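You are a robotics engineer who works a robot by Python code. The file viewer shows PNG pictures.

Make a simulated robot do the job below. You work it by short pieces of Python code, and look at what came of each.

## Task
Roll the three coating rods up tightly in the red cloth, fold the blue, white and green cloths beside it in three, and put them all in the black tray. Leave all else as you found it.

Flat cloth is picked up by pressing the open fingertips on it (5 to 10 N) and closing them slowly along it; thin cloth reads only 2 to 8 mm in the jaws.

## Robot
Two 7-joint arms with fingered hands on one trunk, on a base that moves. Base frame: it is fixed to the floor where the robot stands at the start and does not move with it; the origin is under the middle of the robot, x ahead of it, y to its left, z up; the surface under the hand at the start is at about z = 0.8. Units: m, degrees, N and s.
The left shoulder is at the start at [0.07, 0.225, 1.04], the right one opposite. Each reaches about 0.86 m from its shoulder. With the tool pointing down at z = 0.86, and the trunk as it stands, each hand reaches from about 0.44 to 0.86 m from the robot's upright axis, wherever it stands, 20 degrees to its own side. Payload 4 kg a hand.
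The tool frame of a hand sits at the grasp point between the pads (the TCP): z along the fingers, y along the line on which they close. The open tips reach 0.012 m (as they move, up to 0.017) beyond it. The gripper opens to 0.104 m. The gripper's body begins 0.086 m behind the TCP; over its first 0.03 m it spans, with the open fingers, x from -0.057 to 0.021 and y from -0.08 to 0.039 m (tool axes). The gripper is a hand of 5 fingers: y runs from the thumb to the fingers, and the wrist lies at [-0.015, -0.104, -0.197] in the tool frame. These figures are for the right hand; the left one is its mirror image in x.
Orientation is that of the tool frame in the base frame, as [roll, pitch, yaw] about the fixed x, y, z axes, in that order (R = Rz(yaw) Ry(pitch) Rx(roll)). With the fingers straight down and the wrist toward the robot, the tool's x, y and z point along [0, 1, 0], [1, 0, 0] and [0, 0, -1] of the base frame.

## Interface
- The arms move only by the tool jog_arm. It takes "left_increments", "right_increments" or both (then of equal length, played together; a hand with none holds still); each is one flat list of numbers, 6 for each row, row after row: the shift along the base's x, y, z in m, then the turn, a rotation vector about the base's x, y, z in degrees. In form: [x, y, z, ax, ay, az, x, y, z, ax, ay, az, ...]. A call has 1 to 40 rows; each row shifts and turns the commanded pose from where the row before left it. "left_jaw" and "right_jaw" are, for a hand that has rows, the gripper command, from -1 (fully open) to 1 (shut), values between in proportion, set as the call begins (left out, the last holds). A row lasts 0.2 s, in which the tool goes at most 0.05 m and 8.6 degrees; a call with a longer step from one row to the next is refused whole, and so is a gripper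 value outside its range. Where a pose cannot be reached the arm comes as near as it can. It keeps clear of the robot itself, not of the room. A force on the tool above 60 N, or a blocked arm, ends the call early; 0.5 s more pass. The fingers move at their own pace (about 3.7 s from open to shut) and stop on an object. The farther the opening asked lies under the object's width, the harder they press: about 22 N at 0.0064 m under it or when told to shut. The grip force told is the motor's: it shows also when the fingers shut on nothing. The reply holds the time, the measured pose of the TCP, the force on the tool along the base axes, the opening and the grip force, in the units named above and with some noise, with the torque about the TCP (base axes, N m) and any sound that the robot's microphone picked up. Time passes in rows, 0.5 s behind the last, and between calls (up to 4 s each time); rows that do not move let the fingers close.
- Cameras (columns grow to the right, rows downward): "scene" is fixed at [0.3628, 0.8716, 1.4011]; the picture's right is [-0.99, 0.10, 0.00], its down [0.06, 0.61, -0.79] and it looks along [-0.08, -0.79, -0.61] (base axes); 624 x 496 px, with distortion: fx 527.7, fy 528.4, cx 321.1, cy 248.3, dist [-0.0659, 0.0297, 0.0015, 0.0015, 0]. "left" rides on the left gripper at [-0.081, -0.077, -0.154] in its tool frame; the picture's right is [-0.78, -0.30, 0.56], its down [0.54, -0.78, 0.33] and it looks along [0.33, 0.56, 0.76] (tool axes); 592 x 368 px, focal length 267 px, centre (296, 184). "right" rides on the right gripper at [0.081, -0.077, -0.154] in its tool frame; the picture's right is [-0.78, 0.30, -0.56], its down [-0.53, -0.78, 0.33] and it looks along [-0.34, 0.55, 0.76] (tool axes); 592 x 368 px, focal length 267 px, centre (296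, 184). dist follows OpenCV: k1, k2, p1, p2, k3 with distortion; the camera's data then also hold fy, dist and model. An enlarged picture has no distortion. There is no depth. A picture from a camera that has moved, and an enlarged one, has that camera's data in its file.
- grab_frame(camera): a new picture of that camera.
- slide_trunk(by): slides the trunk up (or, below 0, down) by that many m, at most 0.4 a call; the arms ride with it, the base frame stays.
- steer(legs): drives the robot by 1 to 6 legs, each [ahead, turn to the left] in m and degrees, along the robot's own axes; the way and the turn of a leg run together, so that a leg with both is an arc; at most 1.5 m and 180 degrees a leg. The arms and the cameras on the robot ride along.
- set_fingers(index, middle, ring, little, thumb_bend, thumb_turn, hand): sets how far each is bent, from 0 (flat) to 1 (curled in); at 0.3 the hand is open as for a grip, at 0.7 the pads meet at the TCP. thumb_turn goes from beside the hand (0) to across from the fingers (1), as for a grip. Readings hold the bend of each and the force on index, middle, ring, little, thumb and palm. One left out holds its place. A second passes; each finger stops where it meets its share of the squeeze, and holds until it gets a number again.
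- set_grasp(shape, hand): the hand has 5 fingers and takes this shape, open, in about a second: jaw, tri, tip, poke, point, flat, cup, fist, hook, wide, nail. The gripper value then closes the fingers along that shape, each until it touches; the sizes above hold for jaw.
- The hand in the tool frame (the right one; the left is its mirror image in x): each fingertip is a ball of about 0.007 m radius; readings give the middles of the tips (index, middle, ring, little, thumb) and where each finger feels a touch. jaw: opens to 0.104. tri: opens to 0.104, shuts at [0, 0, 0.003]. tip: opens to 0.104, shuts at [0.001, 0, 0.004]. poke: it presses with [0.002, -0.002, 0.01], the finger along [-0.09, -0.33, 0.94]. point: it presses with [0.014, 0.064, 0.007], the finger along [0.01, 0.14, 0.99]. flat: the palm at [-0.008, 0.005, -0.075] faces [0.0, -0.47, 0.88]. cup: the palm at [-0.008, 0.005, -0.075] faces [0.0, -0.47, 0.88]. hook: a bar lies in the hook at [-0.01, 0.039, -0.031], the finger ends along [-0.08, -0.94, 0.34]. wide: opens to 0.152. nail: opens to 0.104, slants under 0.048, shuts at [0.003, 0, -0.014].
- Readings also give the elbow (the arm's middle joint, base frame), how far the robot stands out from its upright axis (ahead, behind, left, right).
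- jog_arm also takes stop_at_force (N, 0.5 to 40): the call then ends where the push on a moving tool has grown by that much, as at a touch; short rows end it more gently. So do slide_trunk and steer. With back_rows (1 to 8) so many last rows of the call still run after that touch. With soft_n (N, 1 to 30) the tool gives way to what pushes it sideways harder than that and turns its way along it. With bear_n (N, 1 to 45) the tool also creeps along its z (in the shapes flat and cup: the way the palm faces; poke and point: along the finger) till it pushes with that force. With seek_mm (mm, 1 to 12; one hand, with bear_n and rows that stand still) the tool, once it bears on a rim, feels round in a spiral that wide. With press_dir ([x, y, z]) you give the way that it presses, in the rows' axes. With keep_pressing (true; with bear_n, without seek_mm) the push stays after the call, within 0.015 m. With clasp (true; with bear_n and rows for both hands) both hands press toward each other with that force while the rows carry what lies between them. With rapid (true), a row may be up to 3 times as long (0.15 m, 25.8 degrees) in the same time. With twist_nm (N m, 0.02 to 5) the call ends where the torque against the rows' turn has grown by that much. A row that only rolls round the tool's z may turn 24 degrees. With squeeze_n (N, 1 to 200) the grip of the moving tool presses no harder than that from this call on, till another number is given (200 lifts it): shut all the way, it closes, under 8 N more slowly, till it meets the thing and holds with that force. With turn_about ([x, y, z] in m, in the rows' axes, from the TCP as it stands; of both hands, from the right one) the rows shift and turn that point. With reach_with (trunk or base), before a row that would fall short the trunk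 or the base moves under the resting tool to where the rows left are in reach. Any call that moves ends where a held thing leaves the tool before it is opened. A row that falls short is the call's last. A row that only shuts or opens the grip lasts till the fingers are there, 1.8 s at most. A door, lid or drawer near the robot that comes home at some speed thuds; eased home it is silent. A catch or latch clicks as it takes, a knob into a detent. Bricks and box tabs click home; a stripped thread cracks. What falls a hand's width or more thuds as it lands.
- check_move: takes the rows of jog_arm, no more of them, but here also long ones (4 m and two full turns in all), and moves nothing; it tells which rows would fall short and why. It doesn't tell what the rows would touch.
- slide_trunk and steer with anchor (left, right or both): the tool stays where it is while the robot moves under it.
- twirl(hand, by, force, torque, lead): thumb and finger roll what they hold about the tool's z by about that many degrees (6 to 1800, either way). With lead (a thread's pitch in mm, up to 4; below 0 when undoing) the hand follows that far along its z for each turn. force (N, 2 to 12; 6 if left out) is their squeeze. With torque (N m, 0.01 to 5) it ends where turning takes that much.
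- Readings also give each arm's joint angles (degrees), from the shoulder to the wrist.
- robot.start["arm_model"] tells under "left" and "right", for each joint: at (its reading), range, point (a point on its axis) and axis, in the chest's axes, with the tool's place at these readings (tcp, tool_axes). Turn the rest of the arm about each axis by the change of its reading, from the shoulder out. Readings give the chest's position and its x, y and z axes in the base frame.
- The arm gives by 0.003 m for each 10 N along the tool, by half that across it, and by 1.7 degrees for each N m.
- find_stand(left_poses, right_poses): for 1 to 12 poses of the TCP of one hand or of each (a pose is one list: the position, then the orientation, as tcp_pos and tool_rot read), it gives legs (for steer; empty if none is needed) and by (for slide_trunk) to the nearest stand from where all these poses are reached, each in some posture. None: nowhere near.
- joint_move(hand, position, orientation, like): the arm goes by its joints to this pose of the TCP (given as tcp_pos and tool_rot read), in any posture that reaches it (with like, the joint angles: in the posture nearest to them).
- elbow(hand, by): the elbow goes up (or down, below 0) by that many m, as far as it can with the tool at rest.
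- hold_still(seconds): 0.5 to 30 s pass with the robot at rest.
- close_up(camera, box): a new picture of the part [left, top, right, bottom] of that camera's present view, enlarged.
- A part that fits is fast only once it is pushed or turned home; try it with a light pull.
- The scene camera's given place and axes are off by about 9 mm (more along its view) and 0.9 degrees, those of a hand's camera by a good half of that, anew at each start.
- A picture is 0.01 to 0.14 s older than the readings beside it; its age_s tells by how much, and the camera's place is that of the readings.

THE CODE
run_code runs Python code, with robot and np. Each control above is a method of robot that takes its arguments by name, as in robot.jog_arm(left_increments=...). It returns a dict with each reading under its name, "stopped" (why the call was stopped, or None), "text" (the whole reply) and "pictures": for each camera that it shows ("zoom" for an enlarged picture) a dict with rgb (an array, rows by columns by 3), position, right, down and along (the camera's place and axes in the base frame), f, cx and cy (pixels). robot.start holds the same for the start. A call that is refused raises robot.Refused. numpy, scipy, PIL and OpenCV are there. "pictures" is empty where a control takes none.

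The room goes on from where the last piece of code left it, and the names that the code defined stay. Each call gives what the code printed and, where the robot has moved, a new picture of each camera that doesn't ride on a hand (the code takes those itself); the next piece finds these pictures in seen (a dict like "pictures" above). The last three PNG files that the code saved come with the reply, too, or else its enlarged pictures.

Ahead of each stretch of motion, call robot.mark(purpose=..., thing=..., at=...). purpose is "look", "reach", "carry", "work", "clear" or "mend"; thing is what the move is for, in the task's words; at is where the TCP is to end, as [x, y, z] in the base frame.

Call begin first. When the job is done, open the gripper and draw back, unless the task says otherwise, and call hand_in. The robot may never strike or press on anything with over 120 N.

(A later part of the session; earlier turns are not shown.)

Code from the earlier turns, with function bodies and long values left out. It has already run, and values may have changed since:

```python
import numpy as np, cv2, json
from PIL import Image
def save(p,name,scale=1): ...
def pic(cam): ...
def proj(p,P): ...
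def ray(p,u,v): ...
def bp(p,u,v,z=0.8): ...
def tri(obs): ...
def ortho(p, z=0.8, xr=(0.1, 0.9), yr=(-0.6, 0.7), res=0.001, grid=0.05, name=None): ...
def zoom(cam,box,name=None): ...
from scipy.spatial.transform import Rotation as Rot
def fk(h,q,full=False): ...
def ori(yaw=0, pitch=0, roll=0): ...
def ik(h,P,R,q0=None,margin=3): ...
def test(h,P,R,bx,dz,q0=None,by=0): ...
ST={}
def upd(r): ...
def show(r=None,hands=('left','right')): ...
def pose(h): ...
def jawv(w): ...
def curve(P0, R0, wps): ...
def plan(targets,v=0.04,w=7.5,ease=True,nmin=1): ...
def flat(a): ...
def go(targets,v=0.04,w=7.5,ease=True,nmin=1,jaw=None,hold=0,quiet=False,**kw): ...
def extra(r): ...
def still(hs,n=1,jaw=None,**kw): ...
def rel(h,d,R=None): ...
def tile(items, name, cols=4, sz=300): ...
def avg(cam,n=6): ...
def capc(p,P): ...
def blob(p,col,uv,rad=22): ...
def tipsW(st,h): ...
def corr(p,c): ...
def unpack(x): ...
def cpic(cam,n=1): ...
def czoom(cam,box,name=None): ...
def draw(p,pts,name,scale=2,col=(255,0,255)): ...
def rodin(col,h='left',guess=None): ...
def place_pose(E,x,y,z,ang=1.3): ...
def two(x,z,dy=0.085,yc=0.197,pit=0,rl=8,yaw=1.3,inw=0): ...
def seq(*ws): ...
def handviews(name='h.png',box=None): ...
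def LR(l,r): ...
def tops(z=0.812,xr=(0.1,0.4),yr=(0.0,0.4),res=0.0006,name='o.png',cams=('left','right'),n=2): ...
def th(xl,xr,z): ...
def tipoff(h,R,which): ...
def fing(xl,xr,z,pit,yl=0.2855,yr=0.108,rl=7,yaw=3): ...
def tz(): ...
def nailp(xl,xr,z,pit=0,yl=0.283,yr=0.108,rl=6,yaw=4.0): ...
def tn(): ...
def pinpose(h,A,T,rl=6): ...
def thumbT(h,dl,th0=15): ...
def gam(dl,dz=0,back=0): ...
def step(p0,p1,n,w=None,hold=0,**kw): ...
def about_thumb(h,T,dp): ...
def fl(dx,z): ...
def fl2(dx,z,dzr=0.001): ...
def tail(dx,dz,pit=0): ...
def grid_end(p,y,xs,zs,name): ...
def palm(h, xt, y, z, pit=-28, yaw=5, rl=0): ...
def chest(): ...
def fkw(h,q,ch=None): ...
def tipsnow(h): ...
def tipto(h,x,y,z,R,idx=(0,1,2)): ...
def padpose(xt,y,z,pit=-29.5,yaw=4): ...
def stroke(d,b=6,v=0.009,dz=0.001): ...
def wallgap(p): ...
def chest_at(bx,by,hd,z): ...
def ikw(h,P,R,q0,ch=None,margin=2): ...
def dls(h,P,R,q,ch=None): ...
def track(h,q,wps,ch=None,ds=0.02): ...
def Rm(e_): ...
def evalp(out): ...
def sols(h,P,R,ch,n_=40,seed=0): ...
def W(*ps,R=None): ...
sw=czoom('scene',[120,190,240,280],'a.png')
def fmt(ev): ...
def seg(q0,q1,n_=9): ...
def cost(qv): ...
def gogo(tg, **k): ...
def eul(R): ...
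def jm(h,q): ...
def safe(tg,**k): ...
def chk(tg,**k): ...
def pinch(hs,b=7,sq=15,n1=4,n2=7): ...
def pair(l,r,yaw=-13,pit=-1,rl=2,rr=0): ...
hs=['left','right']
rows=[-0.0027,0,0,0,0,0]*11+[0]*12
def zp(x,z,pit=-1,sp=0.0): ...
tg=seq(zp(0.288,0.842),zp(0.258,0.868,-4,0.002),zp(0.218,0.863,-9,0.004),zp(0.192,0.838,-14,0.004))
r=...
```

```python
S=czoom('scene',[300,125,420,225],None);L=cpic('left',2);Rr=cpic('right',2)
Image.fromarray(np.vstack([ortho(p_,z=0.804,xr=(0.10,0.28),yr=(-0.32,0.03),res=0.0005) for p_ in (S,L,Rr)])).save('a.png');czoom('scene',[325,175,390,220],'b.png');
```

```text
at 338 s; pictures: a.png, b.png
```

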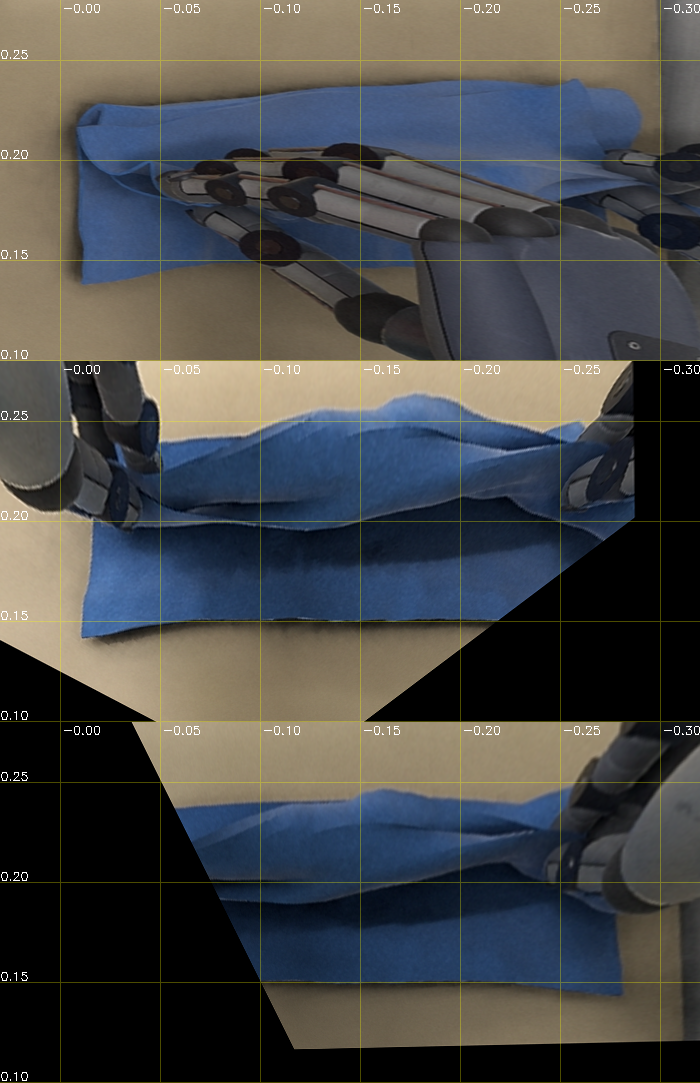

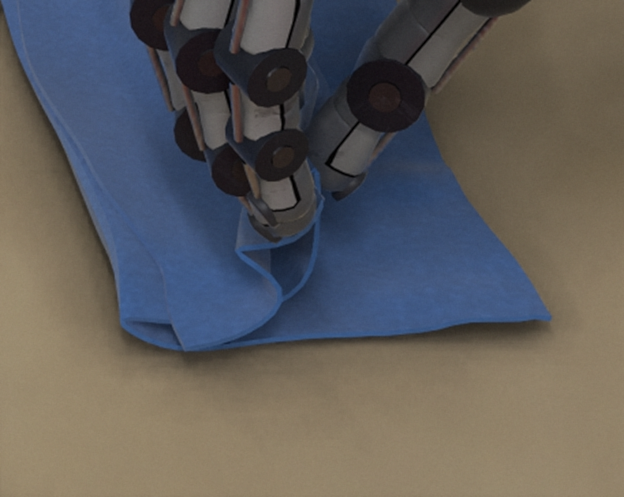

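```python
r=gogo(seq(zp(0.186,0.8245,-16,0.004)),v=0.008)
robot.mark(purpose='clear',thing='blue cloth',at=[0.14,-0.044,0.87])
tg=seq(zp(0.168,0.826,-16,0.004),zp(0.148,0.829,-16,0.004))
if safe(seq(zp(0.148,0.829,-16,0.004),zp(0.14,0.87,-12,0.004)),v=0.01):
    r=gogo(tg,v=0.0045,jaw={'left':jawv(0.04),'right':jawv(0.04)},ease=False)
    r=gogo(seq(zp(0.140,0.845,-16,0.004),zp(0.145,0.88,-10,0.004)),v=0.016)
    print(ST['right_elbow'])
    S=czoom('scene',[300,125,420,225],None);L=cpic('left',2);Rr=cpic('right',2)
    Image.fromarray(np.vstack([ortho(p_,z=0.808,xr=(0.10,0.28),yr=(-0.32,0.03),res=0.0005) for p_ in (S,L,Rr)])).save('a.png');czoom('scene',[325,175,390,220],'b.png');handviews()
```

```text
t 338.4 stopped None base [-0.0932, 0.1474, -14.1] chest z 1.3664
  left [0.1859, -0.0432, 0.8248] [164.0, 1.8, 77.0] F [0.2, -3.4, 0.8] w 0.0 g 14.6 ff [0.0, 0.0, 0.0, 0.0, 0.1, 0.0] q [21.5, -0.8, -99.2, 81.8, -31.0, -88.1, 103.7]
  right [0.1948, -0.2357, 0.824] [164.2, 0.3, 76.8] F [0.2, 3.3, 2.1] w 0.0 g 15.2 ff [0.1, 0.1, 0.0, 0.0, 0.0, 0.0] q [-30.6, 16.2, 3.6, 105.3, 15.3, -22.4, 0.8]
left er 0.000 mg 18 j6 wall 0.279 ez 1.05 ey 0.29..0.30 [ 20.  -2. -99.  92. -29. -97.  98.]
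right er 0.000 mg 26 j4 wall 0.052 ez 1.09 ey -0.15..-0.15 [-40.  20.   8. 118.  18. -30.   3.]
every row is in reach
t 340.7 stopped None base [-0.0932, 0.1474, -14.1] chest z 1.3659
  left [0.1483, -0.0436, 0.8282] [164.0, 2.2, 77.0] F [0.2, 1.6, 0.7] w 0.0389 g 0.0 ff [0.0, 0.0, 0.0, 0.0, 0.0, 0.0] q [15.3, -1.8, -97.7, 82.7, -37.2, -89.6, 101.8]
  right [0.1572, -0.2364, 0.8274] [163.9, -0.2, 77.3] F [0.4, 0.6, 0.7] w 0.0409 g 0.1 ff [0.1, 0.1, 0.0, 0.0, 0.0, 0.0] q [-37.5, 18.9, 4.6, 108.1, 17.8, -18.0, 1.4]
t 342.1 stopped None base [-0.0932, 0.1474, -14.1] chest z 1.3661
  left [0.1457, -0.0445, 0.8802] [170.1, 2.2, 77.2] F [1.4, 0.2, -0.9] w 0.0389 g 0.0 ff [0.1, 0.1, 0.0, 0.1, 0.0, 0.1] q [13.3, -0.8, -90.1, 94.9, -33.8, -94.1, 89.3]
  right [0.1544, -0.2369, 0.879] [170.0, 0.2, 76.9] F [-1.8, -1.4, -1.8] w 0.0409 g 0.0 ff [0.1, 0.1, 0.1, 0.0, 0.0, 0.1] q [-38.5, 19.9, 8.3, 120.6, 17.5, -36.0, 4.3]
[-0.281, -0.156, 1.112]
at 342 s; pictures: scene, a.png, b.png, h.png
```

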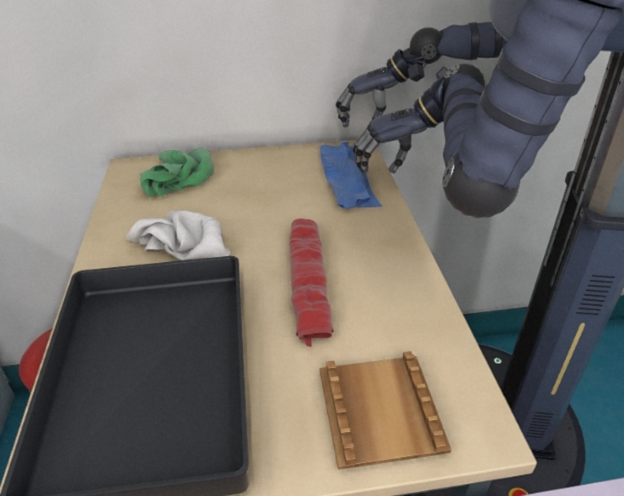

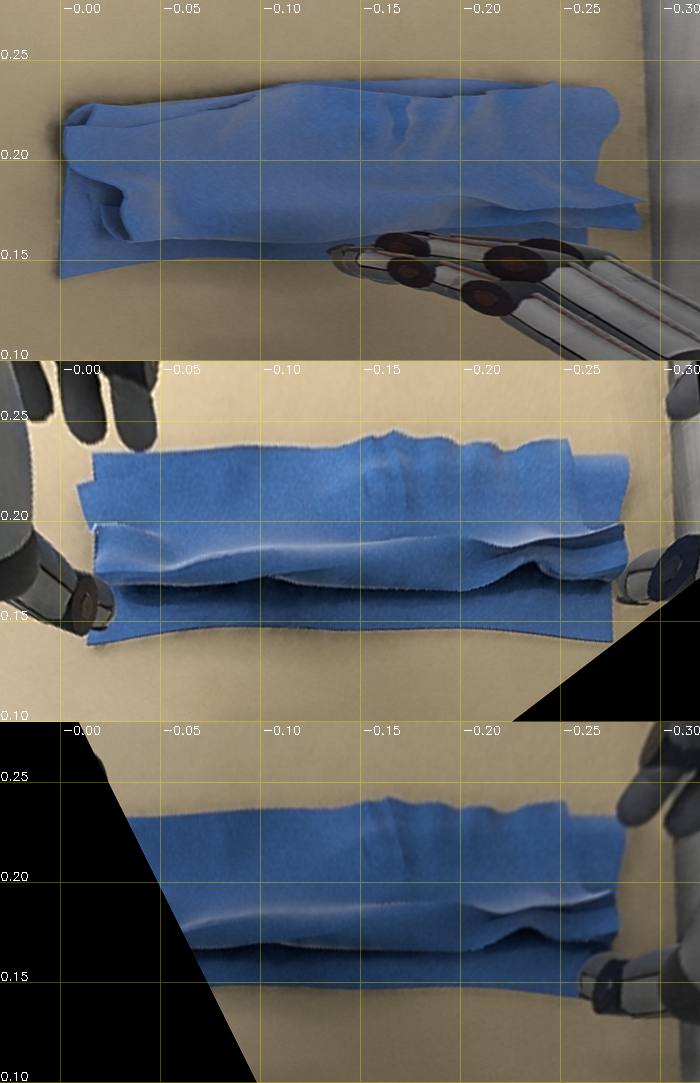

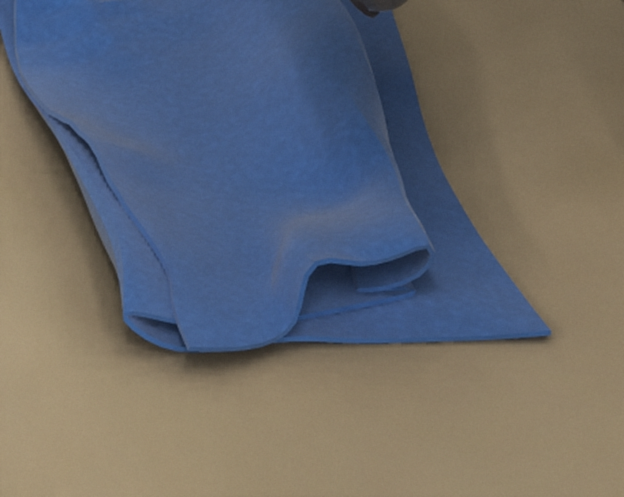

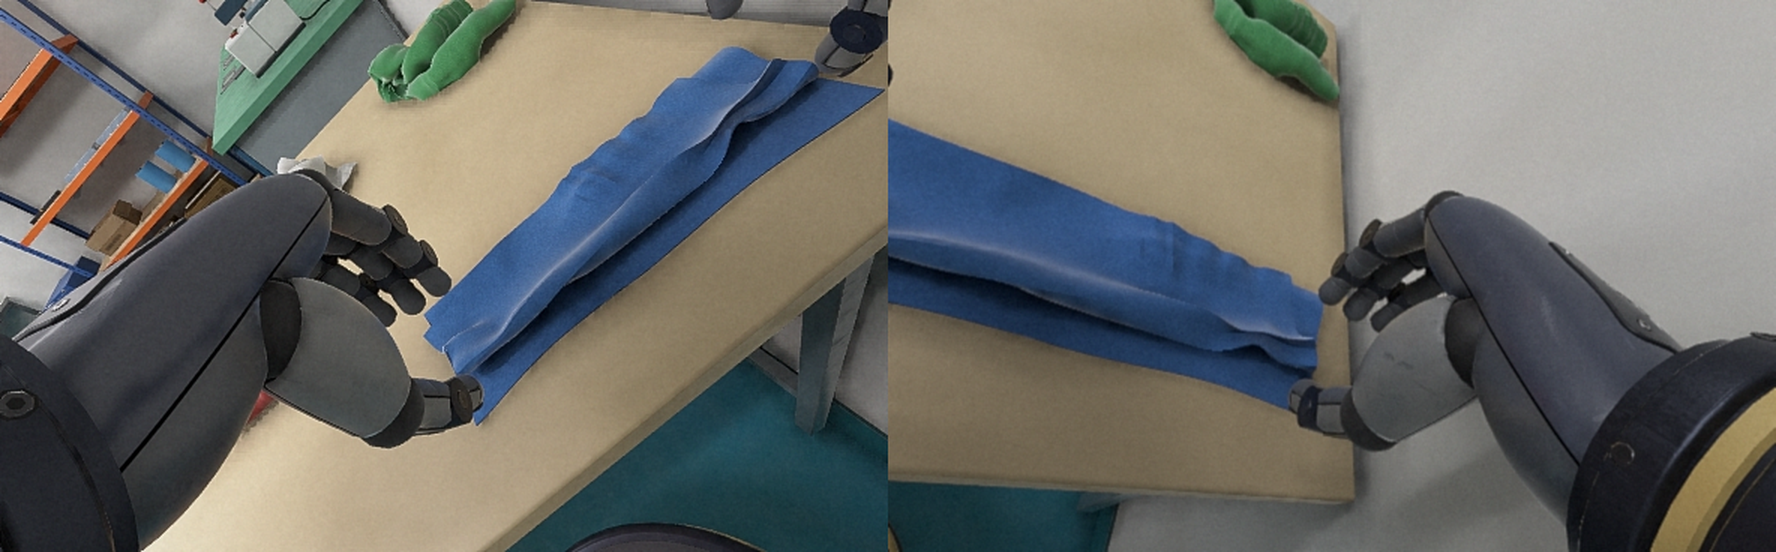

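```python
tg=seq(pair((0.27,0.03,0.94),(0.28,-0.2,0.93),pit=-8),LR((np.array([0.49,0.12,0.95]),ori(-15,-8,0)),(np.array([0.47,-0.10,0.94]),ori(10,-8,0))))
if safe(tg,v=0.045):
    robot.mark(purpose='reach',thing='white cloth',at=[0.49,0.12,0.95])
    r=gogo(tg,v=0.045);print(ST['right_elbow'],ST['left_elbow'])
    handviews()
    L=cpic('left',1);Rr=cpic('right',1)
    def boxof(p,X,hw):
        u,v=proj(p,np.array(X));W_,H_=(624,496) if p['rgb'].shape[1]==624 else (592,368);hh=hw*H_/W_
        u=np.clip(u,hw,W_-hw);v=np.clip(v,hh,H_-hh);return [int(u-hw),int(v-hh),int(u+hw),int(v+hh)]
    wl=czoom('left',boxof(L,[0.54,0.05,0.82],125),'a.png');wr=czoom('right',boxof(Rr,[0.54,0.05,0.82],125),'b.png')
```

```text
left er 0.000 mg 21 j6 wall 0.286 ez 1.05 ey 0.32..0.45 [ 38.  31. -63.  98.   8. -66.  63.]
right er 0.000 mg 22 j4 wall 0.055 ez 1.04 ey -0.16..-0.15 [ 21.   7. -18.  87.  18. -59.  -7.]
every row is in reach
t 344.6 stopped None base [-0.0932, 0.1474, -14.1] chest z 1.3663
  left [0.4896, 0.1206, 0.9508] [171.9, -0.3, 74.8] F [0.0, 0.1, 0.0] w 0.0389 g 0.2 ff [0.1, 0.0, 0.1, 0.0, 0.1, 0.0] q [38.5, 31.1, -63.6, 97.7, 8.2, -66.3, 63.2]
  right [0.4694, -0.0999, 0.9397] [172.2, 0.0, 100.3] F [-0.6, -0.8, 1.1] w 0.0409 g 0.0 ff [0.0, 0.0, 0.0, 0.0, 0.0, 0.1] q [22.6, 12.4, -24.5, 86.3, 21.0, -57.4, -0.8]
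[0.04, -0.182, 1.074] [0.247, 0.455, 1.144]
at 345 s; pictures: scene, h.png, a.png, b.png
```

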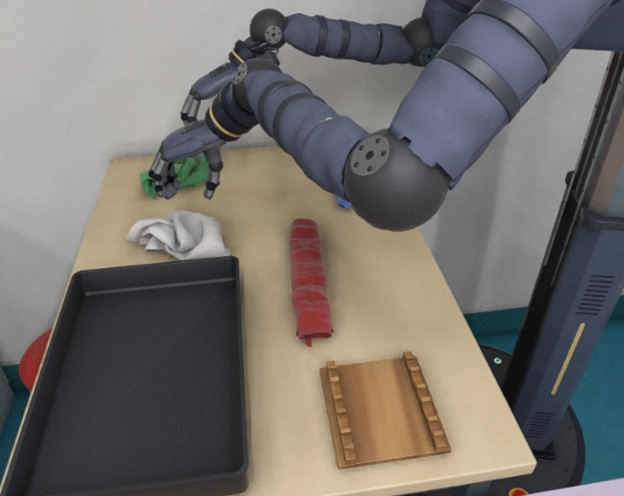

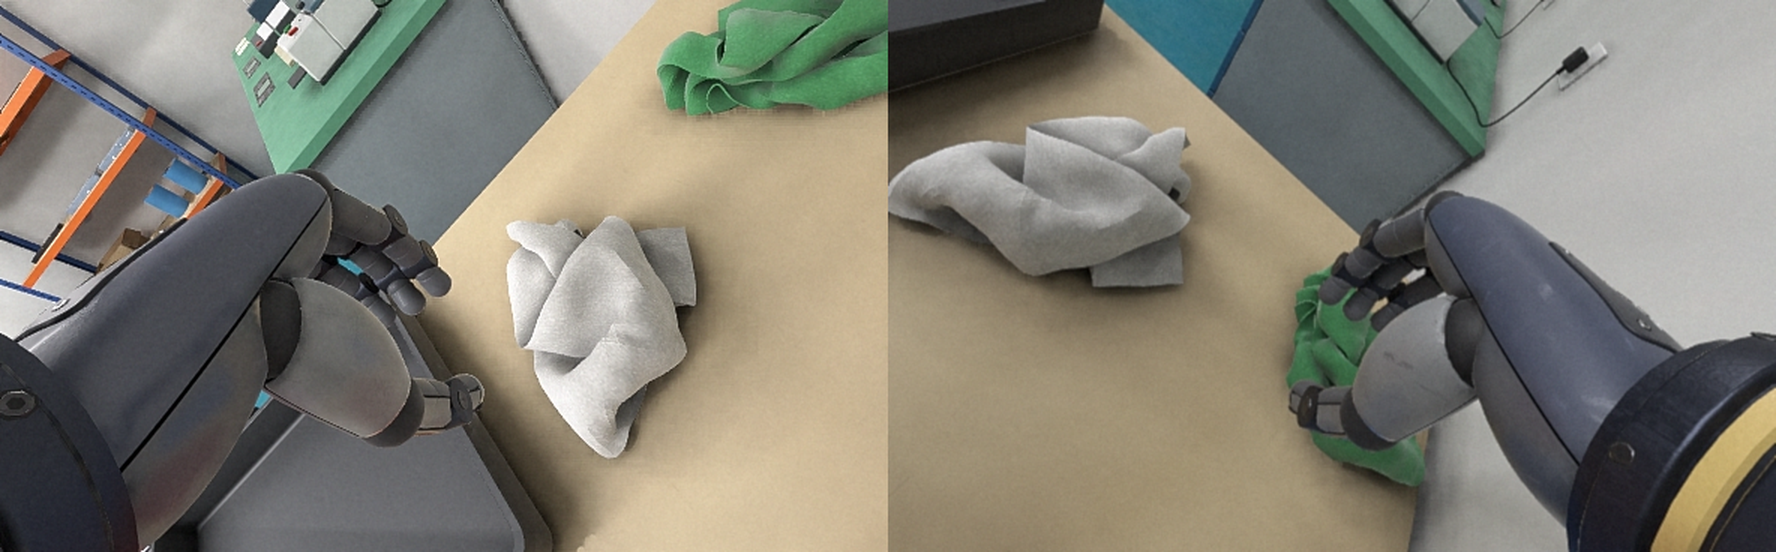

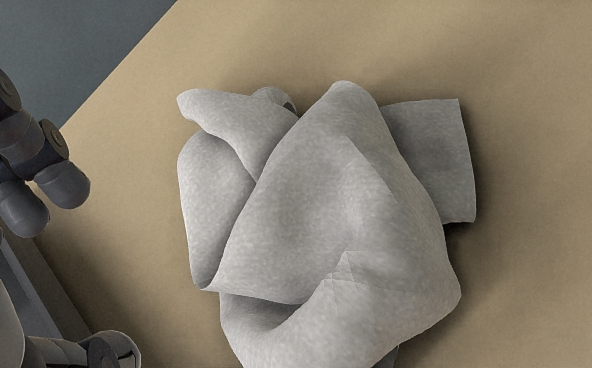

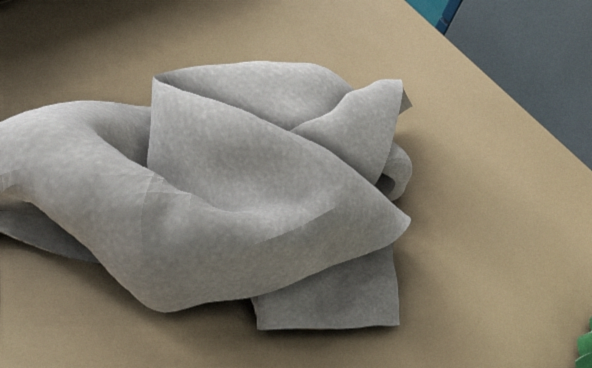

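```python
for nm,a_,b_ in [('B',(458,99),(399,325)),('B2',(475,222),(258,329)),('fold',(200,290),(153,77)),('nose',(343,81),(410,222)),('knee',(461,295),(160,310)),('A?',(178,97),(402,81))]:
    X,er=tri([(wl,*a_),(wr,*b_)]);print(nm,X.round(4),np.round(er,4))
print(tri([(sw,29,267),(wr,412,106)]),tri([(sw,29,267),(wl,178,97)]))
L=cpic('left',2);Rr=cpic('right',2)
Image.fromarray(np.hstack([ortho(p_,z=0.808,xr=(0.40,0.70),yr=(-0.1,0.18),res=0.0005) for p_ in (L,Rr)])).save('a.png')
czoom('right',[100,130,230,211],'b.png');
```

```text
B [ 0.5247 -0.026   0.8057] [0.0005 0.0005]
B2 [0.4793 0.0141 0.808 ] [0.0007 0.0007]
fold [0.5311 0.1162 0.8268] [0.0001 0.0001]
nose [0.5548 0.0022 0.8341] [0.0005 0.0005]
knee [0.4593 0.0409 0.815 ] [0.0002 0.0002]
A? [0.6178 0.0574 0.8405] [0.0007 0.0007]
(array([0.63625173, 0.05368021, 0.81311352]), [0.0015687400653569379, 0.0015687400653570686]) (array([0.63595256, 0.05708671, 0.81704096]), [0.003159354880526599, 0.0031593548805266642])
at 345 s; pictures: a.png, b.png
```

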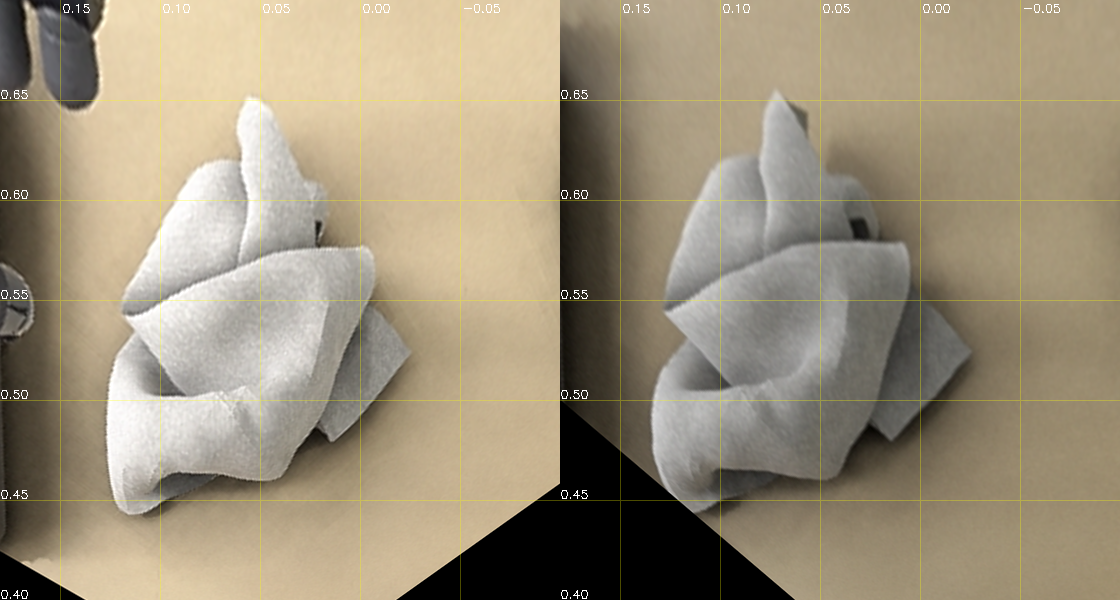

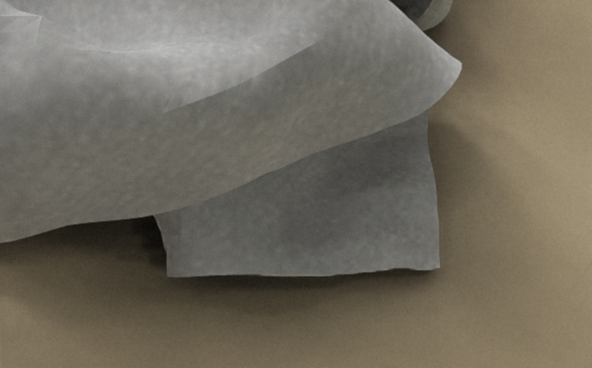

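```python
Rw=ori(-35,-1,0)
tg=LR([(np.array([0.45,0.22,0.97]),ori(-20,-14,0)),(np.array([0.42,0.27,0.98]),ori(-25,-20,0)),(np.array([0.42,0.27,0.98]),ori(-25,-20,0))],[(np.array([0.495,-0.05,0.90]),ori(-15,-4,0)),(np.array([0.509,-0.004,0.852]),Rw),(np.array([0.509,-0.001,0.822]),Rw)])
if safe(tg,v=[0.035,0.025,0.01]):
    r=gogo(tg,v=[0.035,0.025,0.01],jaw={'right':jawv(0.046)})
    print(tipsW(ST,'right').round(3).tolist(),ST['right_elbow'])
    handviews();czoom('right',[215,140,385,300],'a.png');czoom('scene',[120,150,260,280],'b.png')
```

```text
left er 0.000 mg 22 j4 wall 0.446 ez 1.15 ey 0.47..0.62 [ 18.  66. -58. 122.  -9. -42.  77.]
right er 0.000 mg 5 j2 wall 0.094 ez 1.07 ey -0.17..-0.03 [ 34. -18. -22.  37. -38. -54.  66.]
every row is in reach
t 347.3 stopped None base [-0.0932, 0.1474, -14.1] chest z 1.3665
  left [0.4201, 0.2692, 0.9787] [159.9, -0.1, 65.0] F [0.3, -0.3, 1.6] w 0.0389 g 0.1 ff [0.0, 0.1, 0.1, 0.1, 0.0, 0.1] q [18.2, 65.6, -58.1, 122.2, -9.7, -42.7, 77.1]
  right [0.5097, -0.0008, 0.8224] [178.9, -0.1, 54.9] F [-0.5, -0.2, 1.0] w 0.0448 g 0.1 ff [0.0, 0.0, 0.1, 0.0, 0.0, 0.1] q [40.5, -9.7, -53.7, 36.9, -11.3, -58.3, 78.3]
[[0.538, -0.013, 0.819], [0.528, -0.028, 0.819], [0.518, -0.042, 0.823], [0.511, -0.055, 0.835], [0.485, 0.016, 0.819]] [0.148, -0.07, 1.129]
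at 347 s; pictures: scene, h.png, a.png, b.png
```

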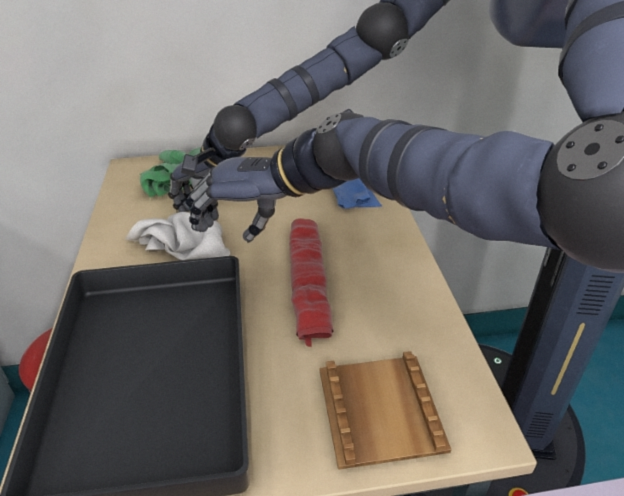

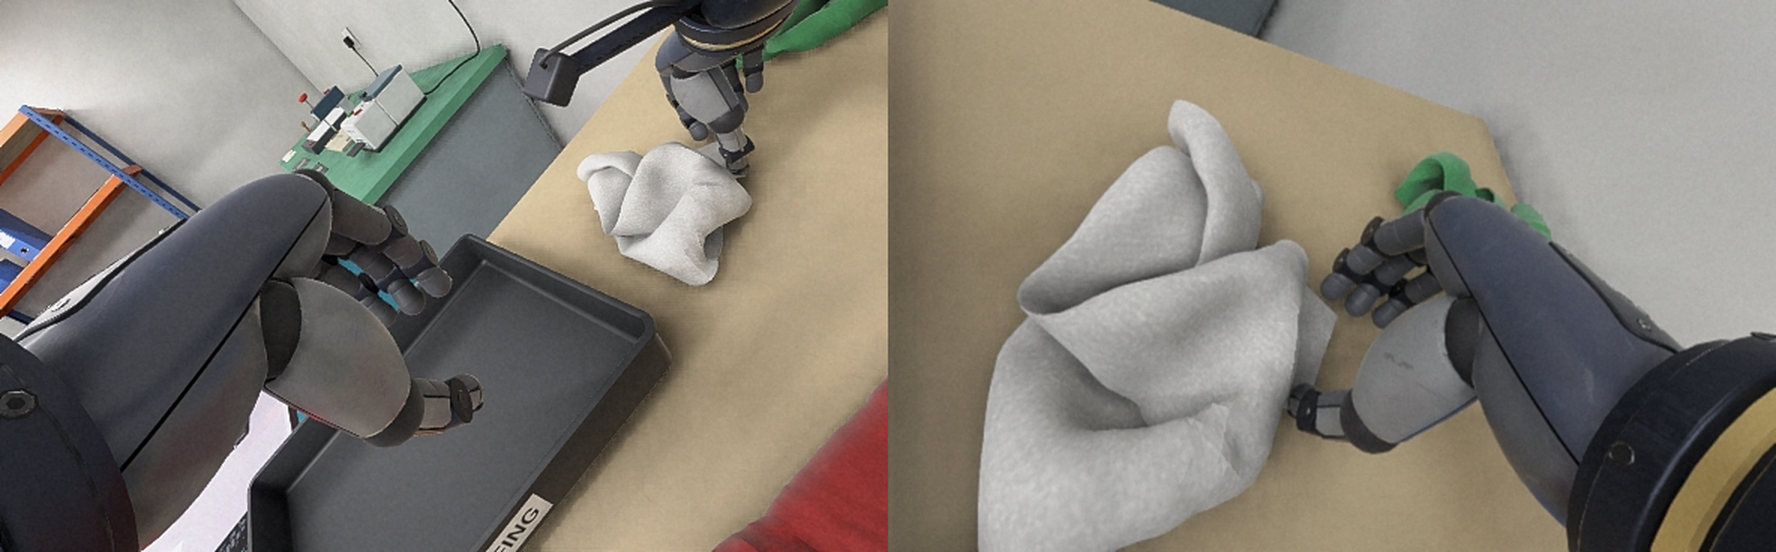

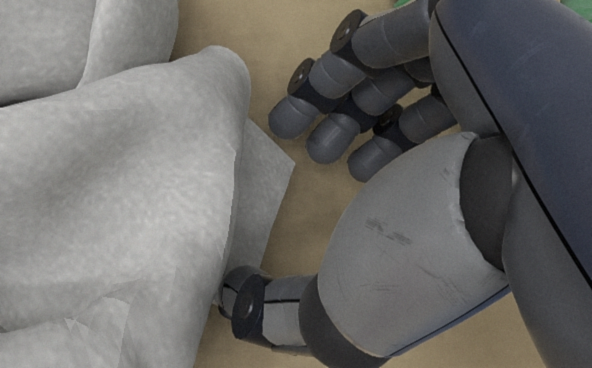

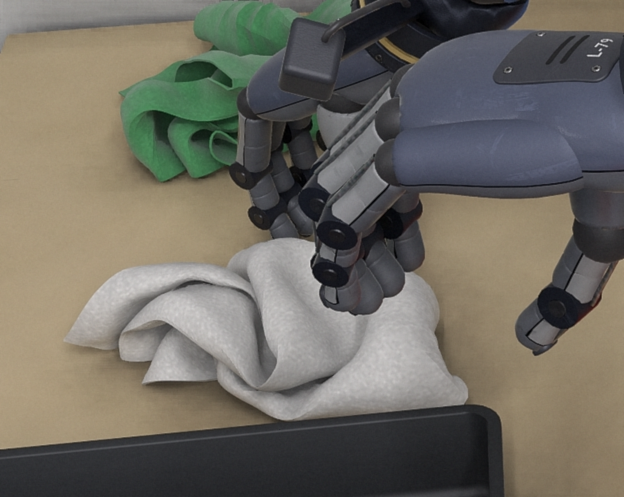

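```python
r=go({'right':[(np.array([0.511,0.0035,0.8128]),Rw)]},v=0.007)
pinch(['right'],n1=4,n2=9);print(ST['right_fingertips'])
robot.mark(purpose='work',thing='white cloth',at=[0.50,-0.02,0.86])
r=gogo({'right':[(np.array([0.508,-0.004,0.83]),Rw),(np.array([0.50,-0.03,0.865]),Rw)]},v=0.014);print(ST['right_fingertips'])
handviews();czoom('scene',[120,130,280,280],'b.png');
```

```text
t 348.1 stopped None base [-0.0932, 0.1474, -14.1] chest z 1.3668
  right [0.5113, 0.0029, 0.8133] [179.0, -0.1, 54.9] F [-0.1, -1.8, 2.4] w 0.0452 g 0.1 ff [0.1, 0.0, 0.0, 0.1, 0.1, 0.0] q [42.7, -11.4, -58.1, 31.0, -8.4, -55.3, 81.3]
t 349.3 stopped None base [-0.0932, 0.1474, -14.1] chest z 1.3668
  right [0.5116, 0.0034, 0.8131] [179.1, -0.2, 55.0] F [0.1, -2.7, 8.3] w 0.0461 g 0.0 ff [0.0, 0.0, 0.0, 0.0, 0.0, 0.1] q [42.9, -11.6, -57.9, 30.3, -8.3, -54.8, 81.1]
right [0.8101 0.81   0.8138 0.8101]
t 353.3 stopped None base [-0.0932, 0.1474, -14.1] chest z 1.3667
  right [0.5123, 0.0055, 0.8133] [178.8, -0.3, 55.0] F [-0.1, -0.7, 6.9] w 0.0 g 15.0 ff [0.0, 0.0, 0.1, 0.0, 0.1, 0.0] q [42.9, -12.0, -57.9, 29.9, -8.8, -54.6, 81.6]
right [[0.519, 0.006, 0.808], [0.505, -0.004, 0.809], [0.496, -0.018, 0.813], [0.507, 0.007, 0.81]]
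[[0.0036, 0.005, 0.0051], [-0.0119, -0.0007, 0.0041], [-0.0283, -0.0001, -0.0001], [-0.0428, 0.0021, -0.0119], [-0.0019, -0.0052, 0.0028]]
t 354.9 stopped None base [-0.0932, 0.1474, -14.1] chest z 1.3666
  right [0.4983, -0.0328, 0.86] [179.4, 0.2, 54.9] F [-0.2, 1.0, 0.3] w 0.0 g 15.2 ff [0.1, 0.1, 0.0, 0.0, 0.0, 0.1] q [44.5, 3.1, -67.9, 55.8, 4.6, -68.3, 81.4]
[[0.0036, 0.005, 0.0051], [-0.0119, -0.0007, 0.0041], [-0.0283, -0.0001, -0.0001], [-0.0428, 0.0021, -0.0119], [-0.0019, -0.0057, 0.0029]]
at 355 s; pictures: scene, h.png, b.png
```

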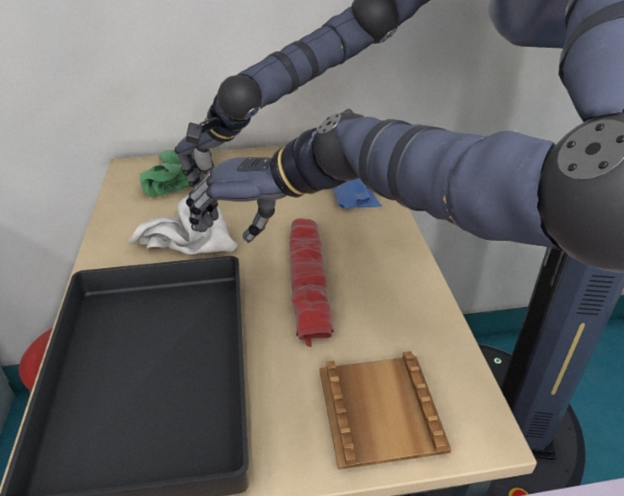

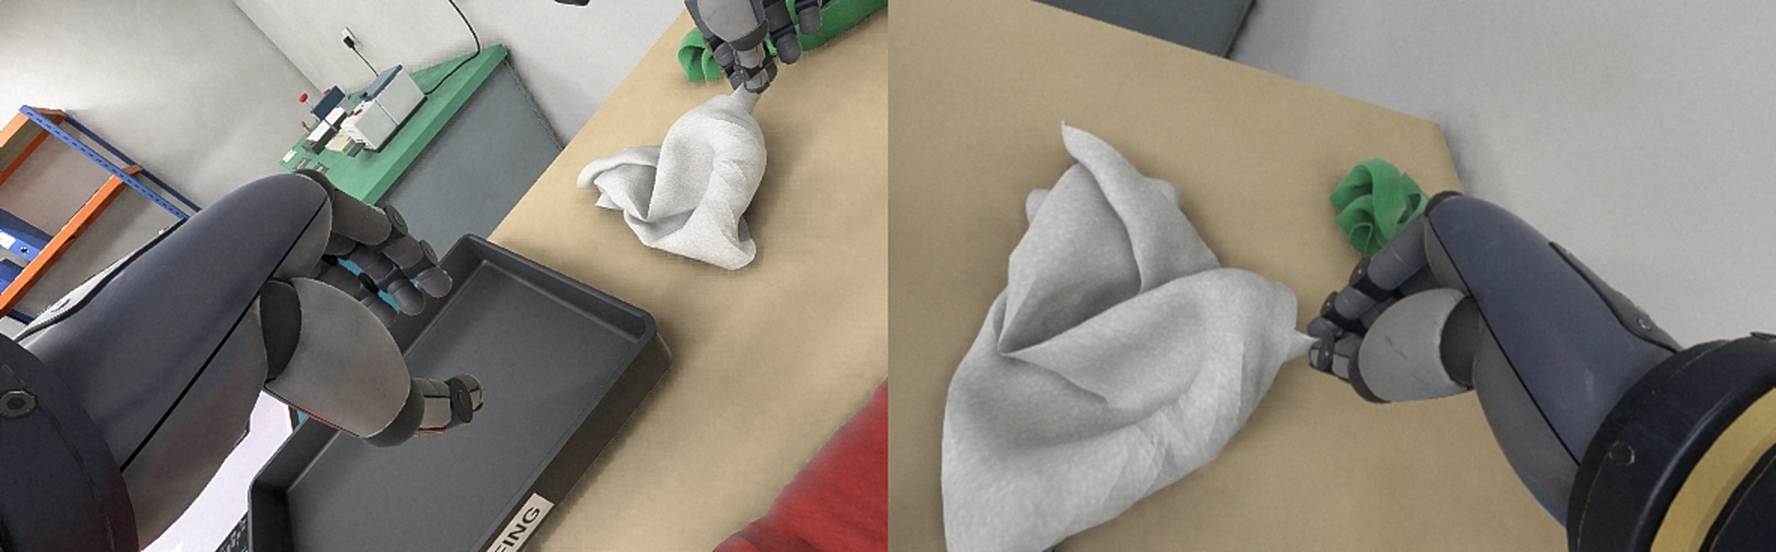

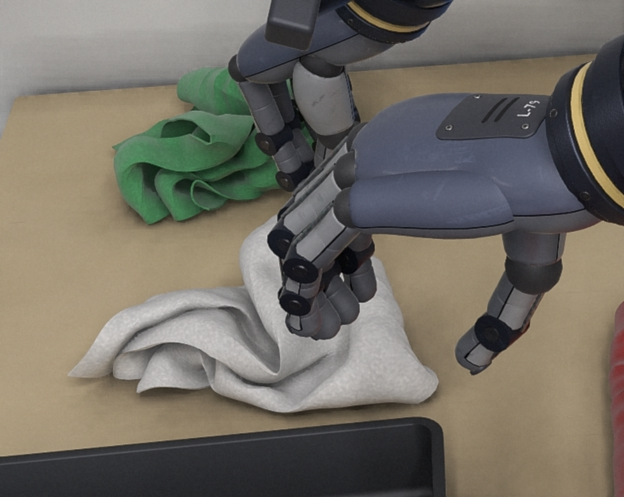

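```python
tg=LR([(np.array([0.36,0.22,0.97]),ori(-33,-22,0)),(np.array([0.30,0.15,0.96]),ori(-42,-24,0))],[(np.array([0.49,-0.03,1.04]),ori(-22,-16,0)),(np.array([0.46,-0.05,1.22]),ori(-10,-35,0))])
if safe(tg,v=0.04):
    robot.mark(purpose='work',thing='white cloth',at=[0.46,-0.05,1.22])
    r=gogo(tg,v=0.035,hold=3);print(ST['right_elbow'],ST['left_elbow'])
    handviews();czoom('scene',[90,0,350,260],'b.png');
```

```text
left er 0.000 mg 16 j4 wall 0.543 ez 1.16 ey 0.58..0.62 [ 11.  52. -67. 128. -26. -45.  70.]
right er 0.000 mg 23 j4 wall -0.037 ez 1.14 ey -0.29..-0.16 [ 59.  30. -64. 121.   2. -85.  67.]
every row is in reach
at 355 s; pictures: scene
```

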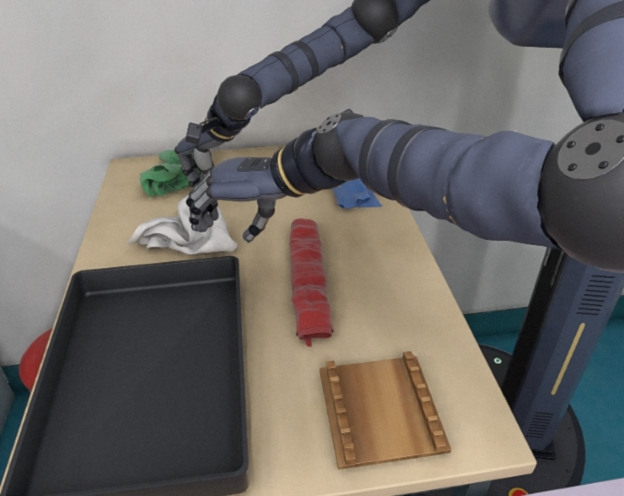

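```python
def tuck(h,by):
    r=upd(robot.elbow(hand=h,by=by));print(h,'elbow',ST[h+'_elbow'],ST[h+'_joint angles']);extra(r)
print(ST['right_elbow'],ST['left_elbow'])
tuck('right',-0.07);tuck('left',-0.13)
if safe(tg,v=0.04):
    robot.mark(purpose='work',thing='white cloth',at=[0.46,-0.05,1.22])
    r=gogo(tg,v=0.035,hold=3);print(ST['right_elbow'],ST['left_elbow'])
    handviews();czoom('scene',[90,0,350,260],'b.png');
```

```text
[0.149, -0.143, 1.136] [0.153, 0.621, 1.226]
right elbow [0.116, -0.093, 1.103] [33.4, -5.0, -40.8, 55.6, -16.1, -66.7, 65.7]
left elbow [0.029, 0.54, 1.096] [-13.2, 34.7, -9.6, 122.2, 14.0, -44.1, 20.2]
left er 0.000 mg 16 j4 wall 0.543 ez 1.08 ey 0.51..0.54 [-21.  27. -25. 128.   3. -36.  13.]
right er 0.000 mg 20 j2 wall 0.052 ez 1.09 ey -0.21..-0.10 [ 38.  15. -40. 121.  -9. -83.  40.]
every row is in reach
t 361.2 stopped None base [-0.0932, 0.1474, -14.1] chest z 1.3665
  left [0.2999, 0.15, 0.96] [156.4, -0.1, 47.9] F [0.6, 0.8, 1.6] w 0.0389 g 0.0 ff [0.0, 0.0, 0.1, 0.0, 0.1, 0.0] q [-20.8, 27.4, -25.0, 128.1, 2.9, -36.7, 12.6]
  right [0.4596, -0.0502, 1.2201] [144.8, 0.2, 79.8] F [-0.1, 0.4, -0.6] w 0.0 g 14.7 ff [0.0, 0.0, 0.0, 0.1, 0.2, 0.1] q [38.4, 15.6, -41.6, 120.9, -9.1, -83.4, 41.9]
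[0.105, -0.212, 1.124] [-0.024, 0.511, 1.083]
at 363 s; pictures: scene, h.png, b.png
```

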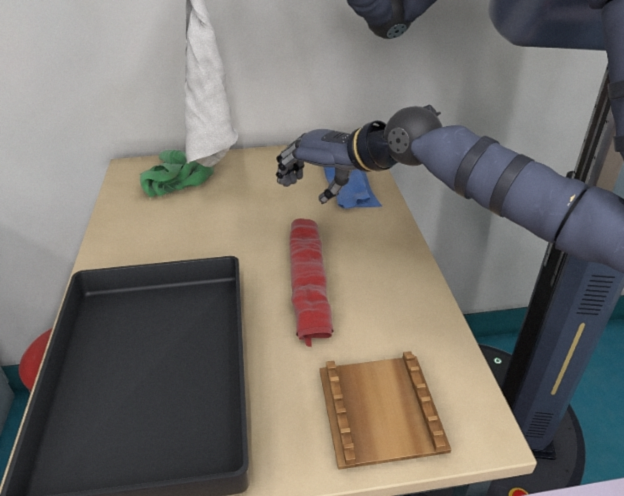

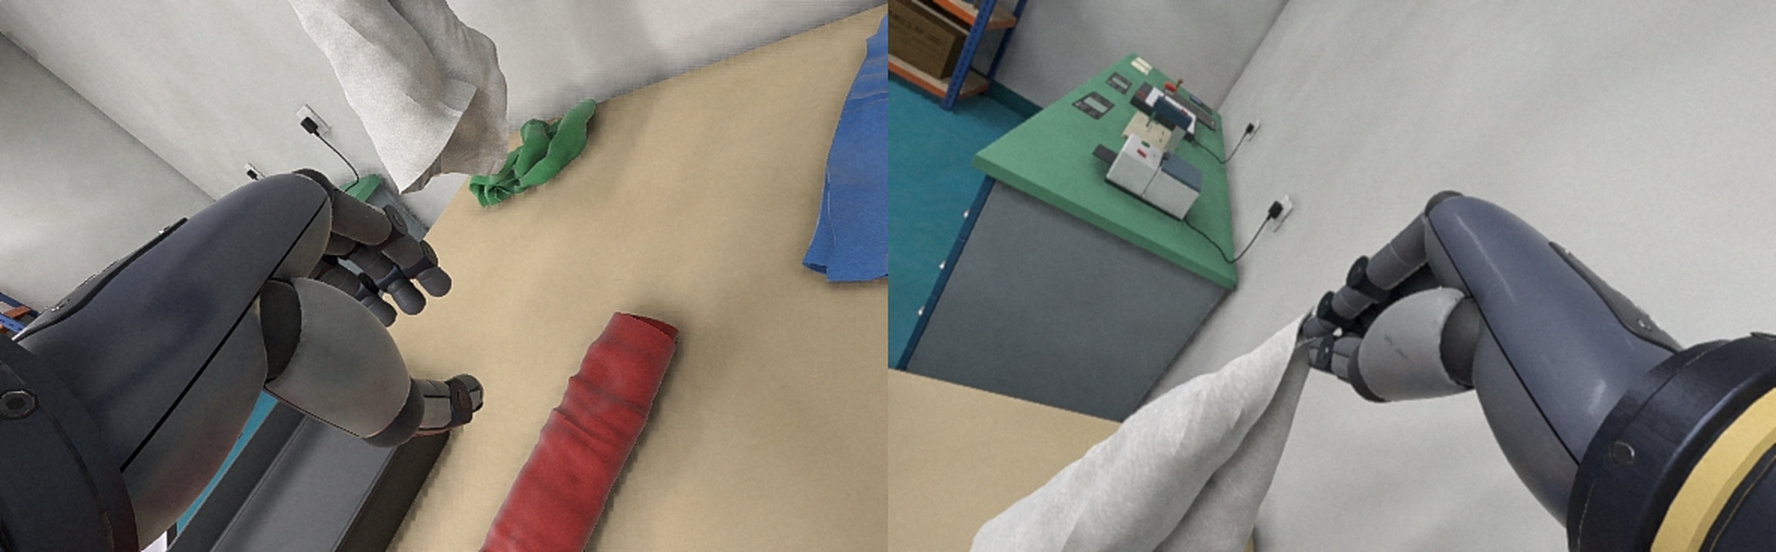

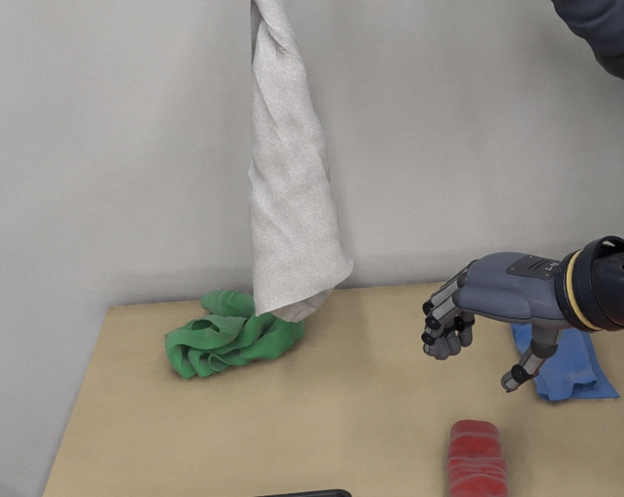

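```python
sw=czoom('scene',[160,85,265,185],'a.png');wl=czoom('left',[180,0,400,137],'b.png');s2=czoom('scene',[130,0,290,127],'c.png')
```

```text
at 365 s; pictures: a.png, b.png, c.png
```

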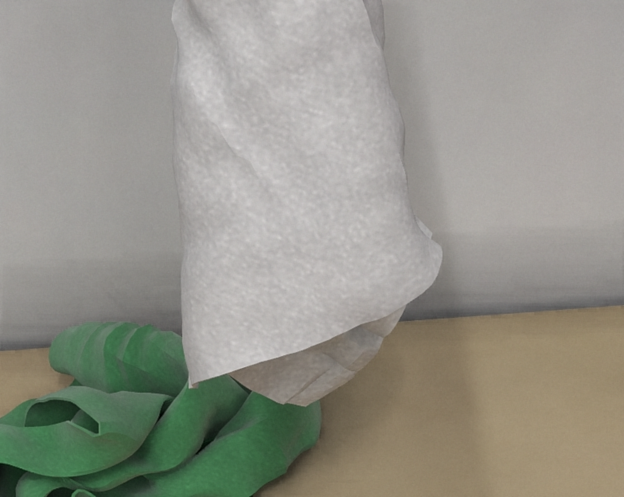

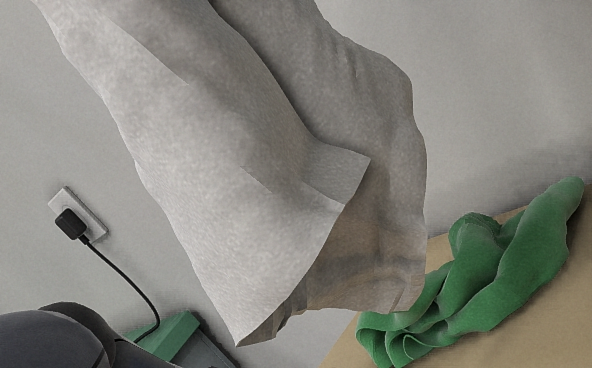

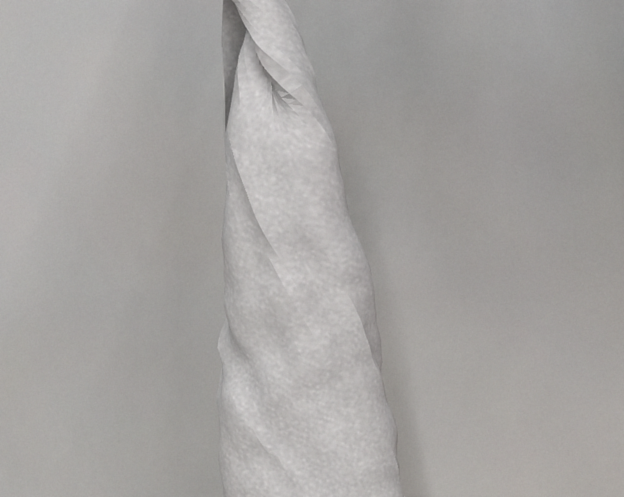

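```python
Pr=pose('right')[0]
for nm,a_,b_ in [('C1',(370,158),(418,220)),('C1b',(370,158),(431,233)),('kink',(342,205),(442,255)),('fold',(236,346),(189,386)),('low',(410,312),(305,405)),('low2',(305,310),(250,392))]:
    X,er=tri([(wl,*a_),(sw,*b_)]);print(nm,X.round(4),np.round(er,4),'dist',np.linalg.norm(X-Pr).round(3))
# epipolar line of C1 in the scene zoom
im=np.ascontiguousarray(sw['rgb'].copy());o=wl['position']
for uv,col in (((370,158),(255,0,0)),((315,138),(0,0,255)),((410,312),(0,160,0))):
    d=bp(wl,*uv,0.9)-o;d/=np.linalg.norm(d)
    for s in np.arange(0.25,0.5,0.01):
        u,v=proj(sw,o+s*d);cv2.circle(im,(int(u),int(v)),2,col,-1)
        if round(s*100)%3==0: cv2.putText(im,'%d'%round(s*100),(int(u)+3,int(v)-3),0,0.35,col,1)
Image.fromarray(im).save('a.png');print(o)
```

```text
C1 [ 0.4201 -0.0498  0.9754] [0.0058 0.0058] dist 0.248
C1b [ 0.4151 -0.0443  0.975 ] [0.0081 0.0081] dist 0.249
kink [ 0.411  -0.0152  0.976 ] [0.0046 0.0046] dist 0.251
fold [0.5034 0.0252 0.947 ] [0.0018 0.0018] dist 0.287
low [ 0.4739 -0.0584  0.8883] [0.0004 0.0004] dist 0.332
low2 [ 0.4875 -0.0108  0.9294] [0.0067 0.0067] dist 0.295
[0.15047729 0.18195802 1.0624996 ]
at 365 s; pictures: a.png
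```

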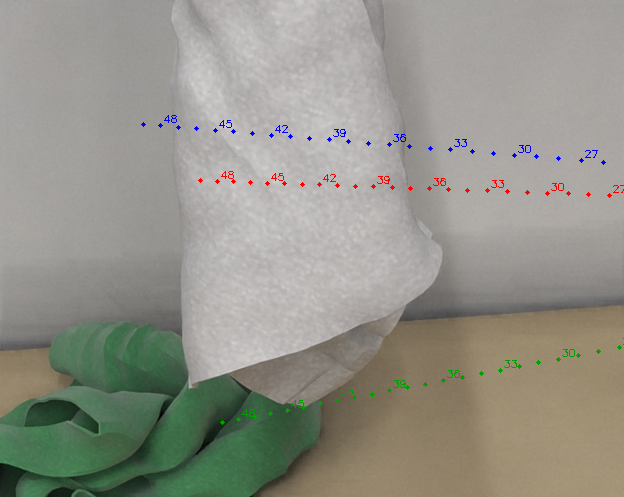

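```python
def Rhs(az,el=0,roll=0):
    az,el=np.radians([az,el]);z=np.array([np.cos(az)*np.cos(el),np.sin(az)*np.cos(el),np.sin(el)]);y=np.array([-np.sin(az),np.cos(az),0]);x=np.cross(y,z)
    return np.c_[x,y,z]@Rot.from_euler('z',roll,degrees=True).as_matrix()
wl1=czoom('left',[180,0,400,137],'a.png');sw=czoom('scene',[160,85,265,185],None)
for az,el in [(-25,0),(-35,-10),(-15,-10),(-45,0)]:
    o=track('left',ST['left_joint angles'],[(np.array([0.33,0.03,0.985]),Rhs(az,el)),(np.array([0.43,-0.02,0.985]),Rhs(az,el))]);print(az,el,fmt(evalp(o)),o[-1][0].round(0))
tg={'left':[(np.array([0.335,0.025,0.985]),Rhs(-30,-8))]}
if safe(tg,v=0.03):
    robot.mark(purpose='reach',thing='white cloth',at=[0.42,-0.02,0.985])
    r=gogo(tg,v=0.03,jaw={'left':jawv(0.08)});print(ST['left_elbow'])
    handviews();L=cpic('left',1);wl2=czoom('left',boxof(L,[0.43,-0.03,0.97],130),'b.png')
```

```text
-25 0 er 0.015 mg 0 j2 wall 0.239 ez 1.07 ey 0.21..0.50 [  4. -23. -29.  58.  63.  64.  17.]
-35 -10 er 0.040 mg 0 j2 wall 0.274 ez 1.07 ey 0.22..0.50 [ -5. -23. -24.  76.  69.  44.  -3.]
-15 -10 er 0.039 mg 0 j2 wall 0.203 ez 1.07 ey 0.20..0.50 [ 11. -23. -38.  56.  84.  80.   3.]
-45 0 er 0.012 mg 0 j2 wall 0.317 ez 1.06 ey 0.22..0.50 [ -7. -23. -15.  74.  36.  30.  31.]
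left er 0.034 mg 0 j2 wall 0.307 ez 1.07 ey 0.24..0.50 [-23. -23. -27.  87.  54.  48.   8.]
left hand would fall short: row 15, 16 (row 15: joint 7 at its end (1 is at the shoulder); short by 0.004 m and 3.0 degrees; another posture of the arm reaches the last pose; with reach_with the robot looks for a place from which the rows are in reach)
at 365 s; pictures: scene, a.png
```

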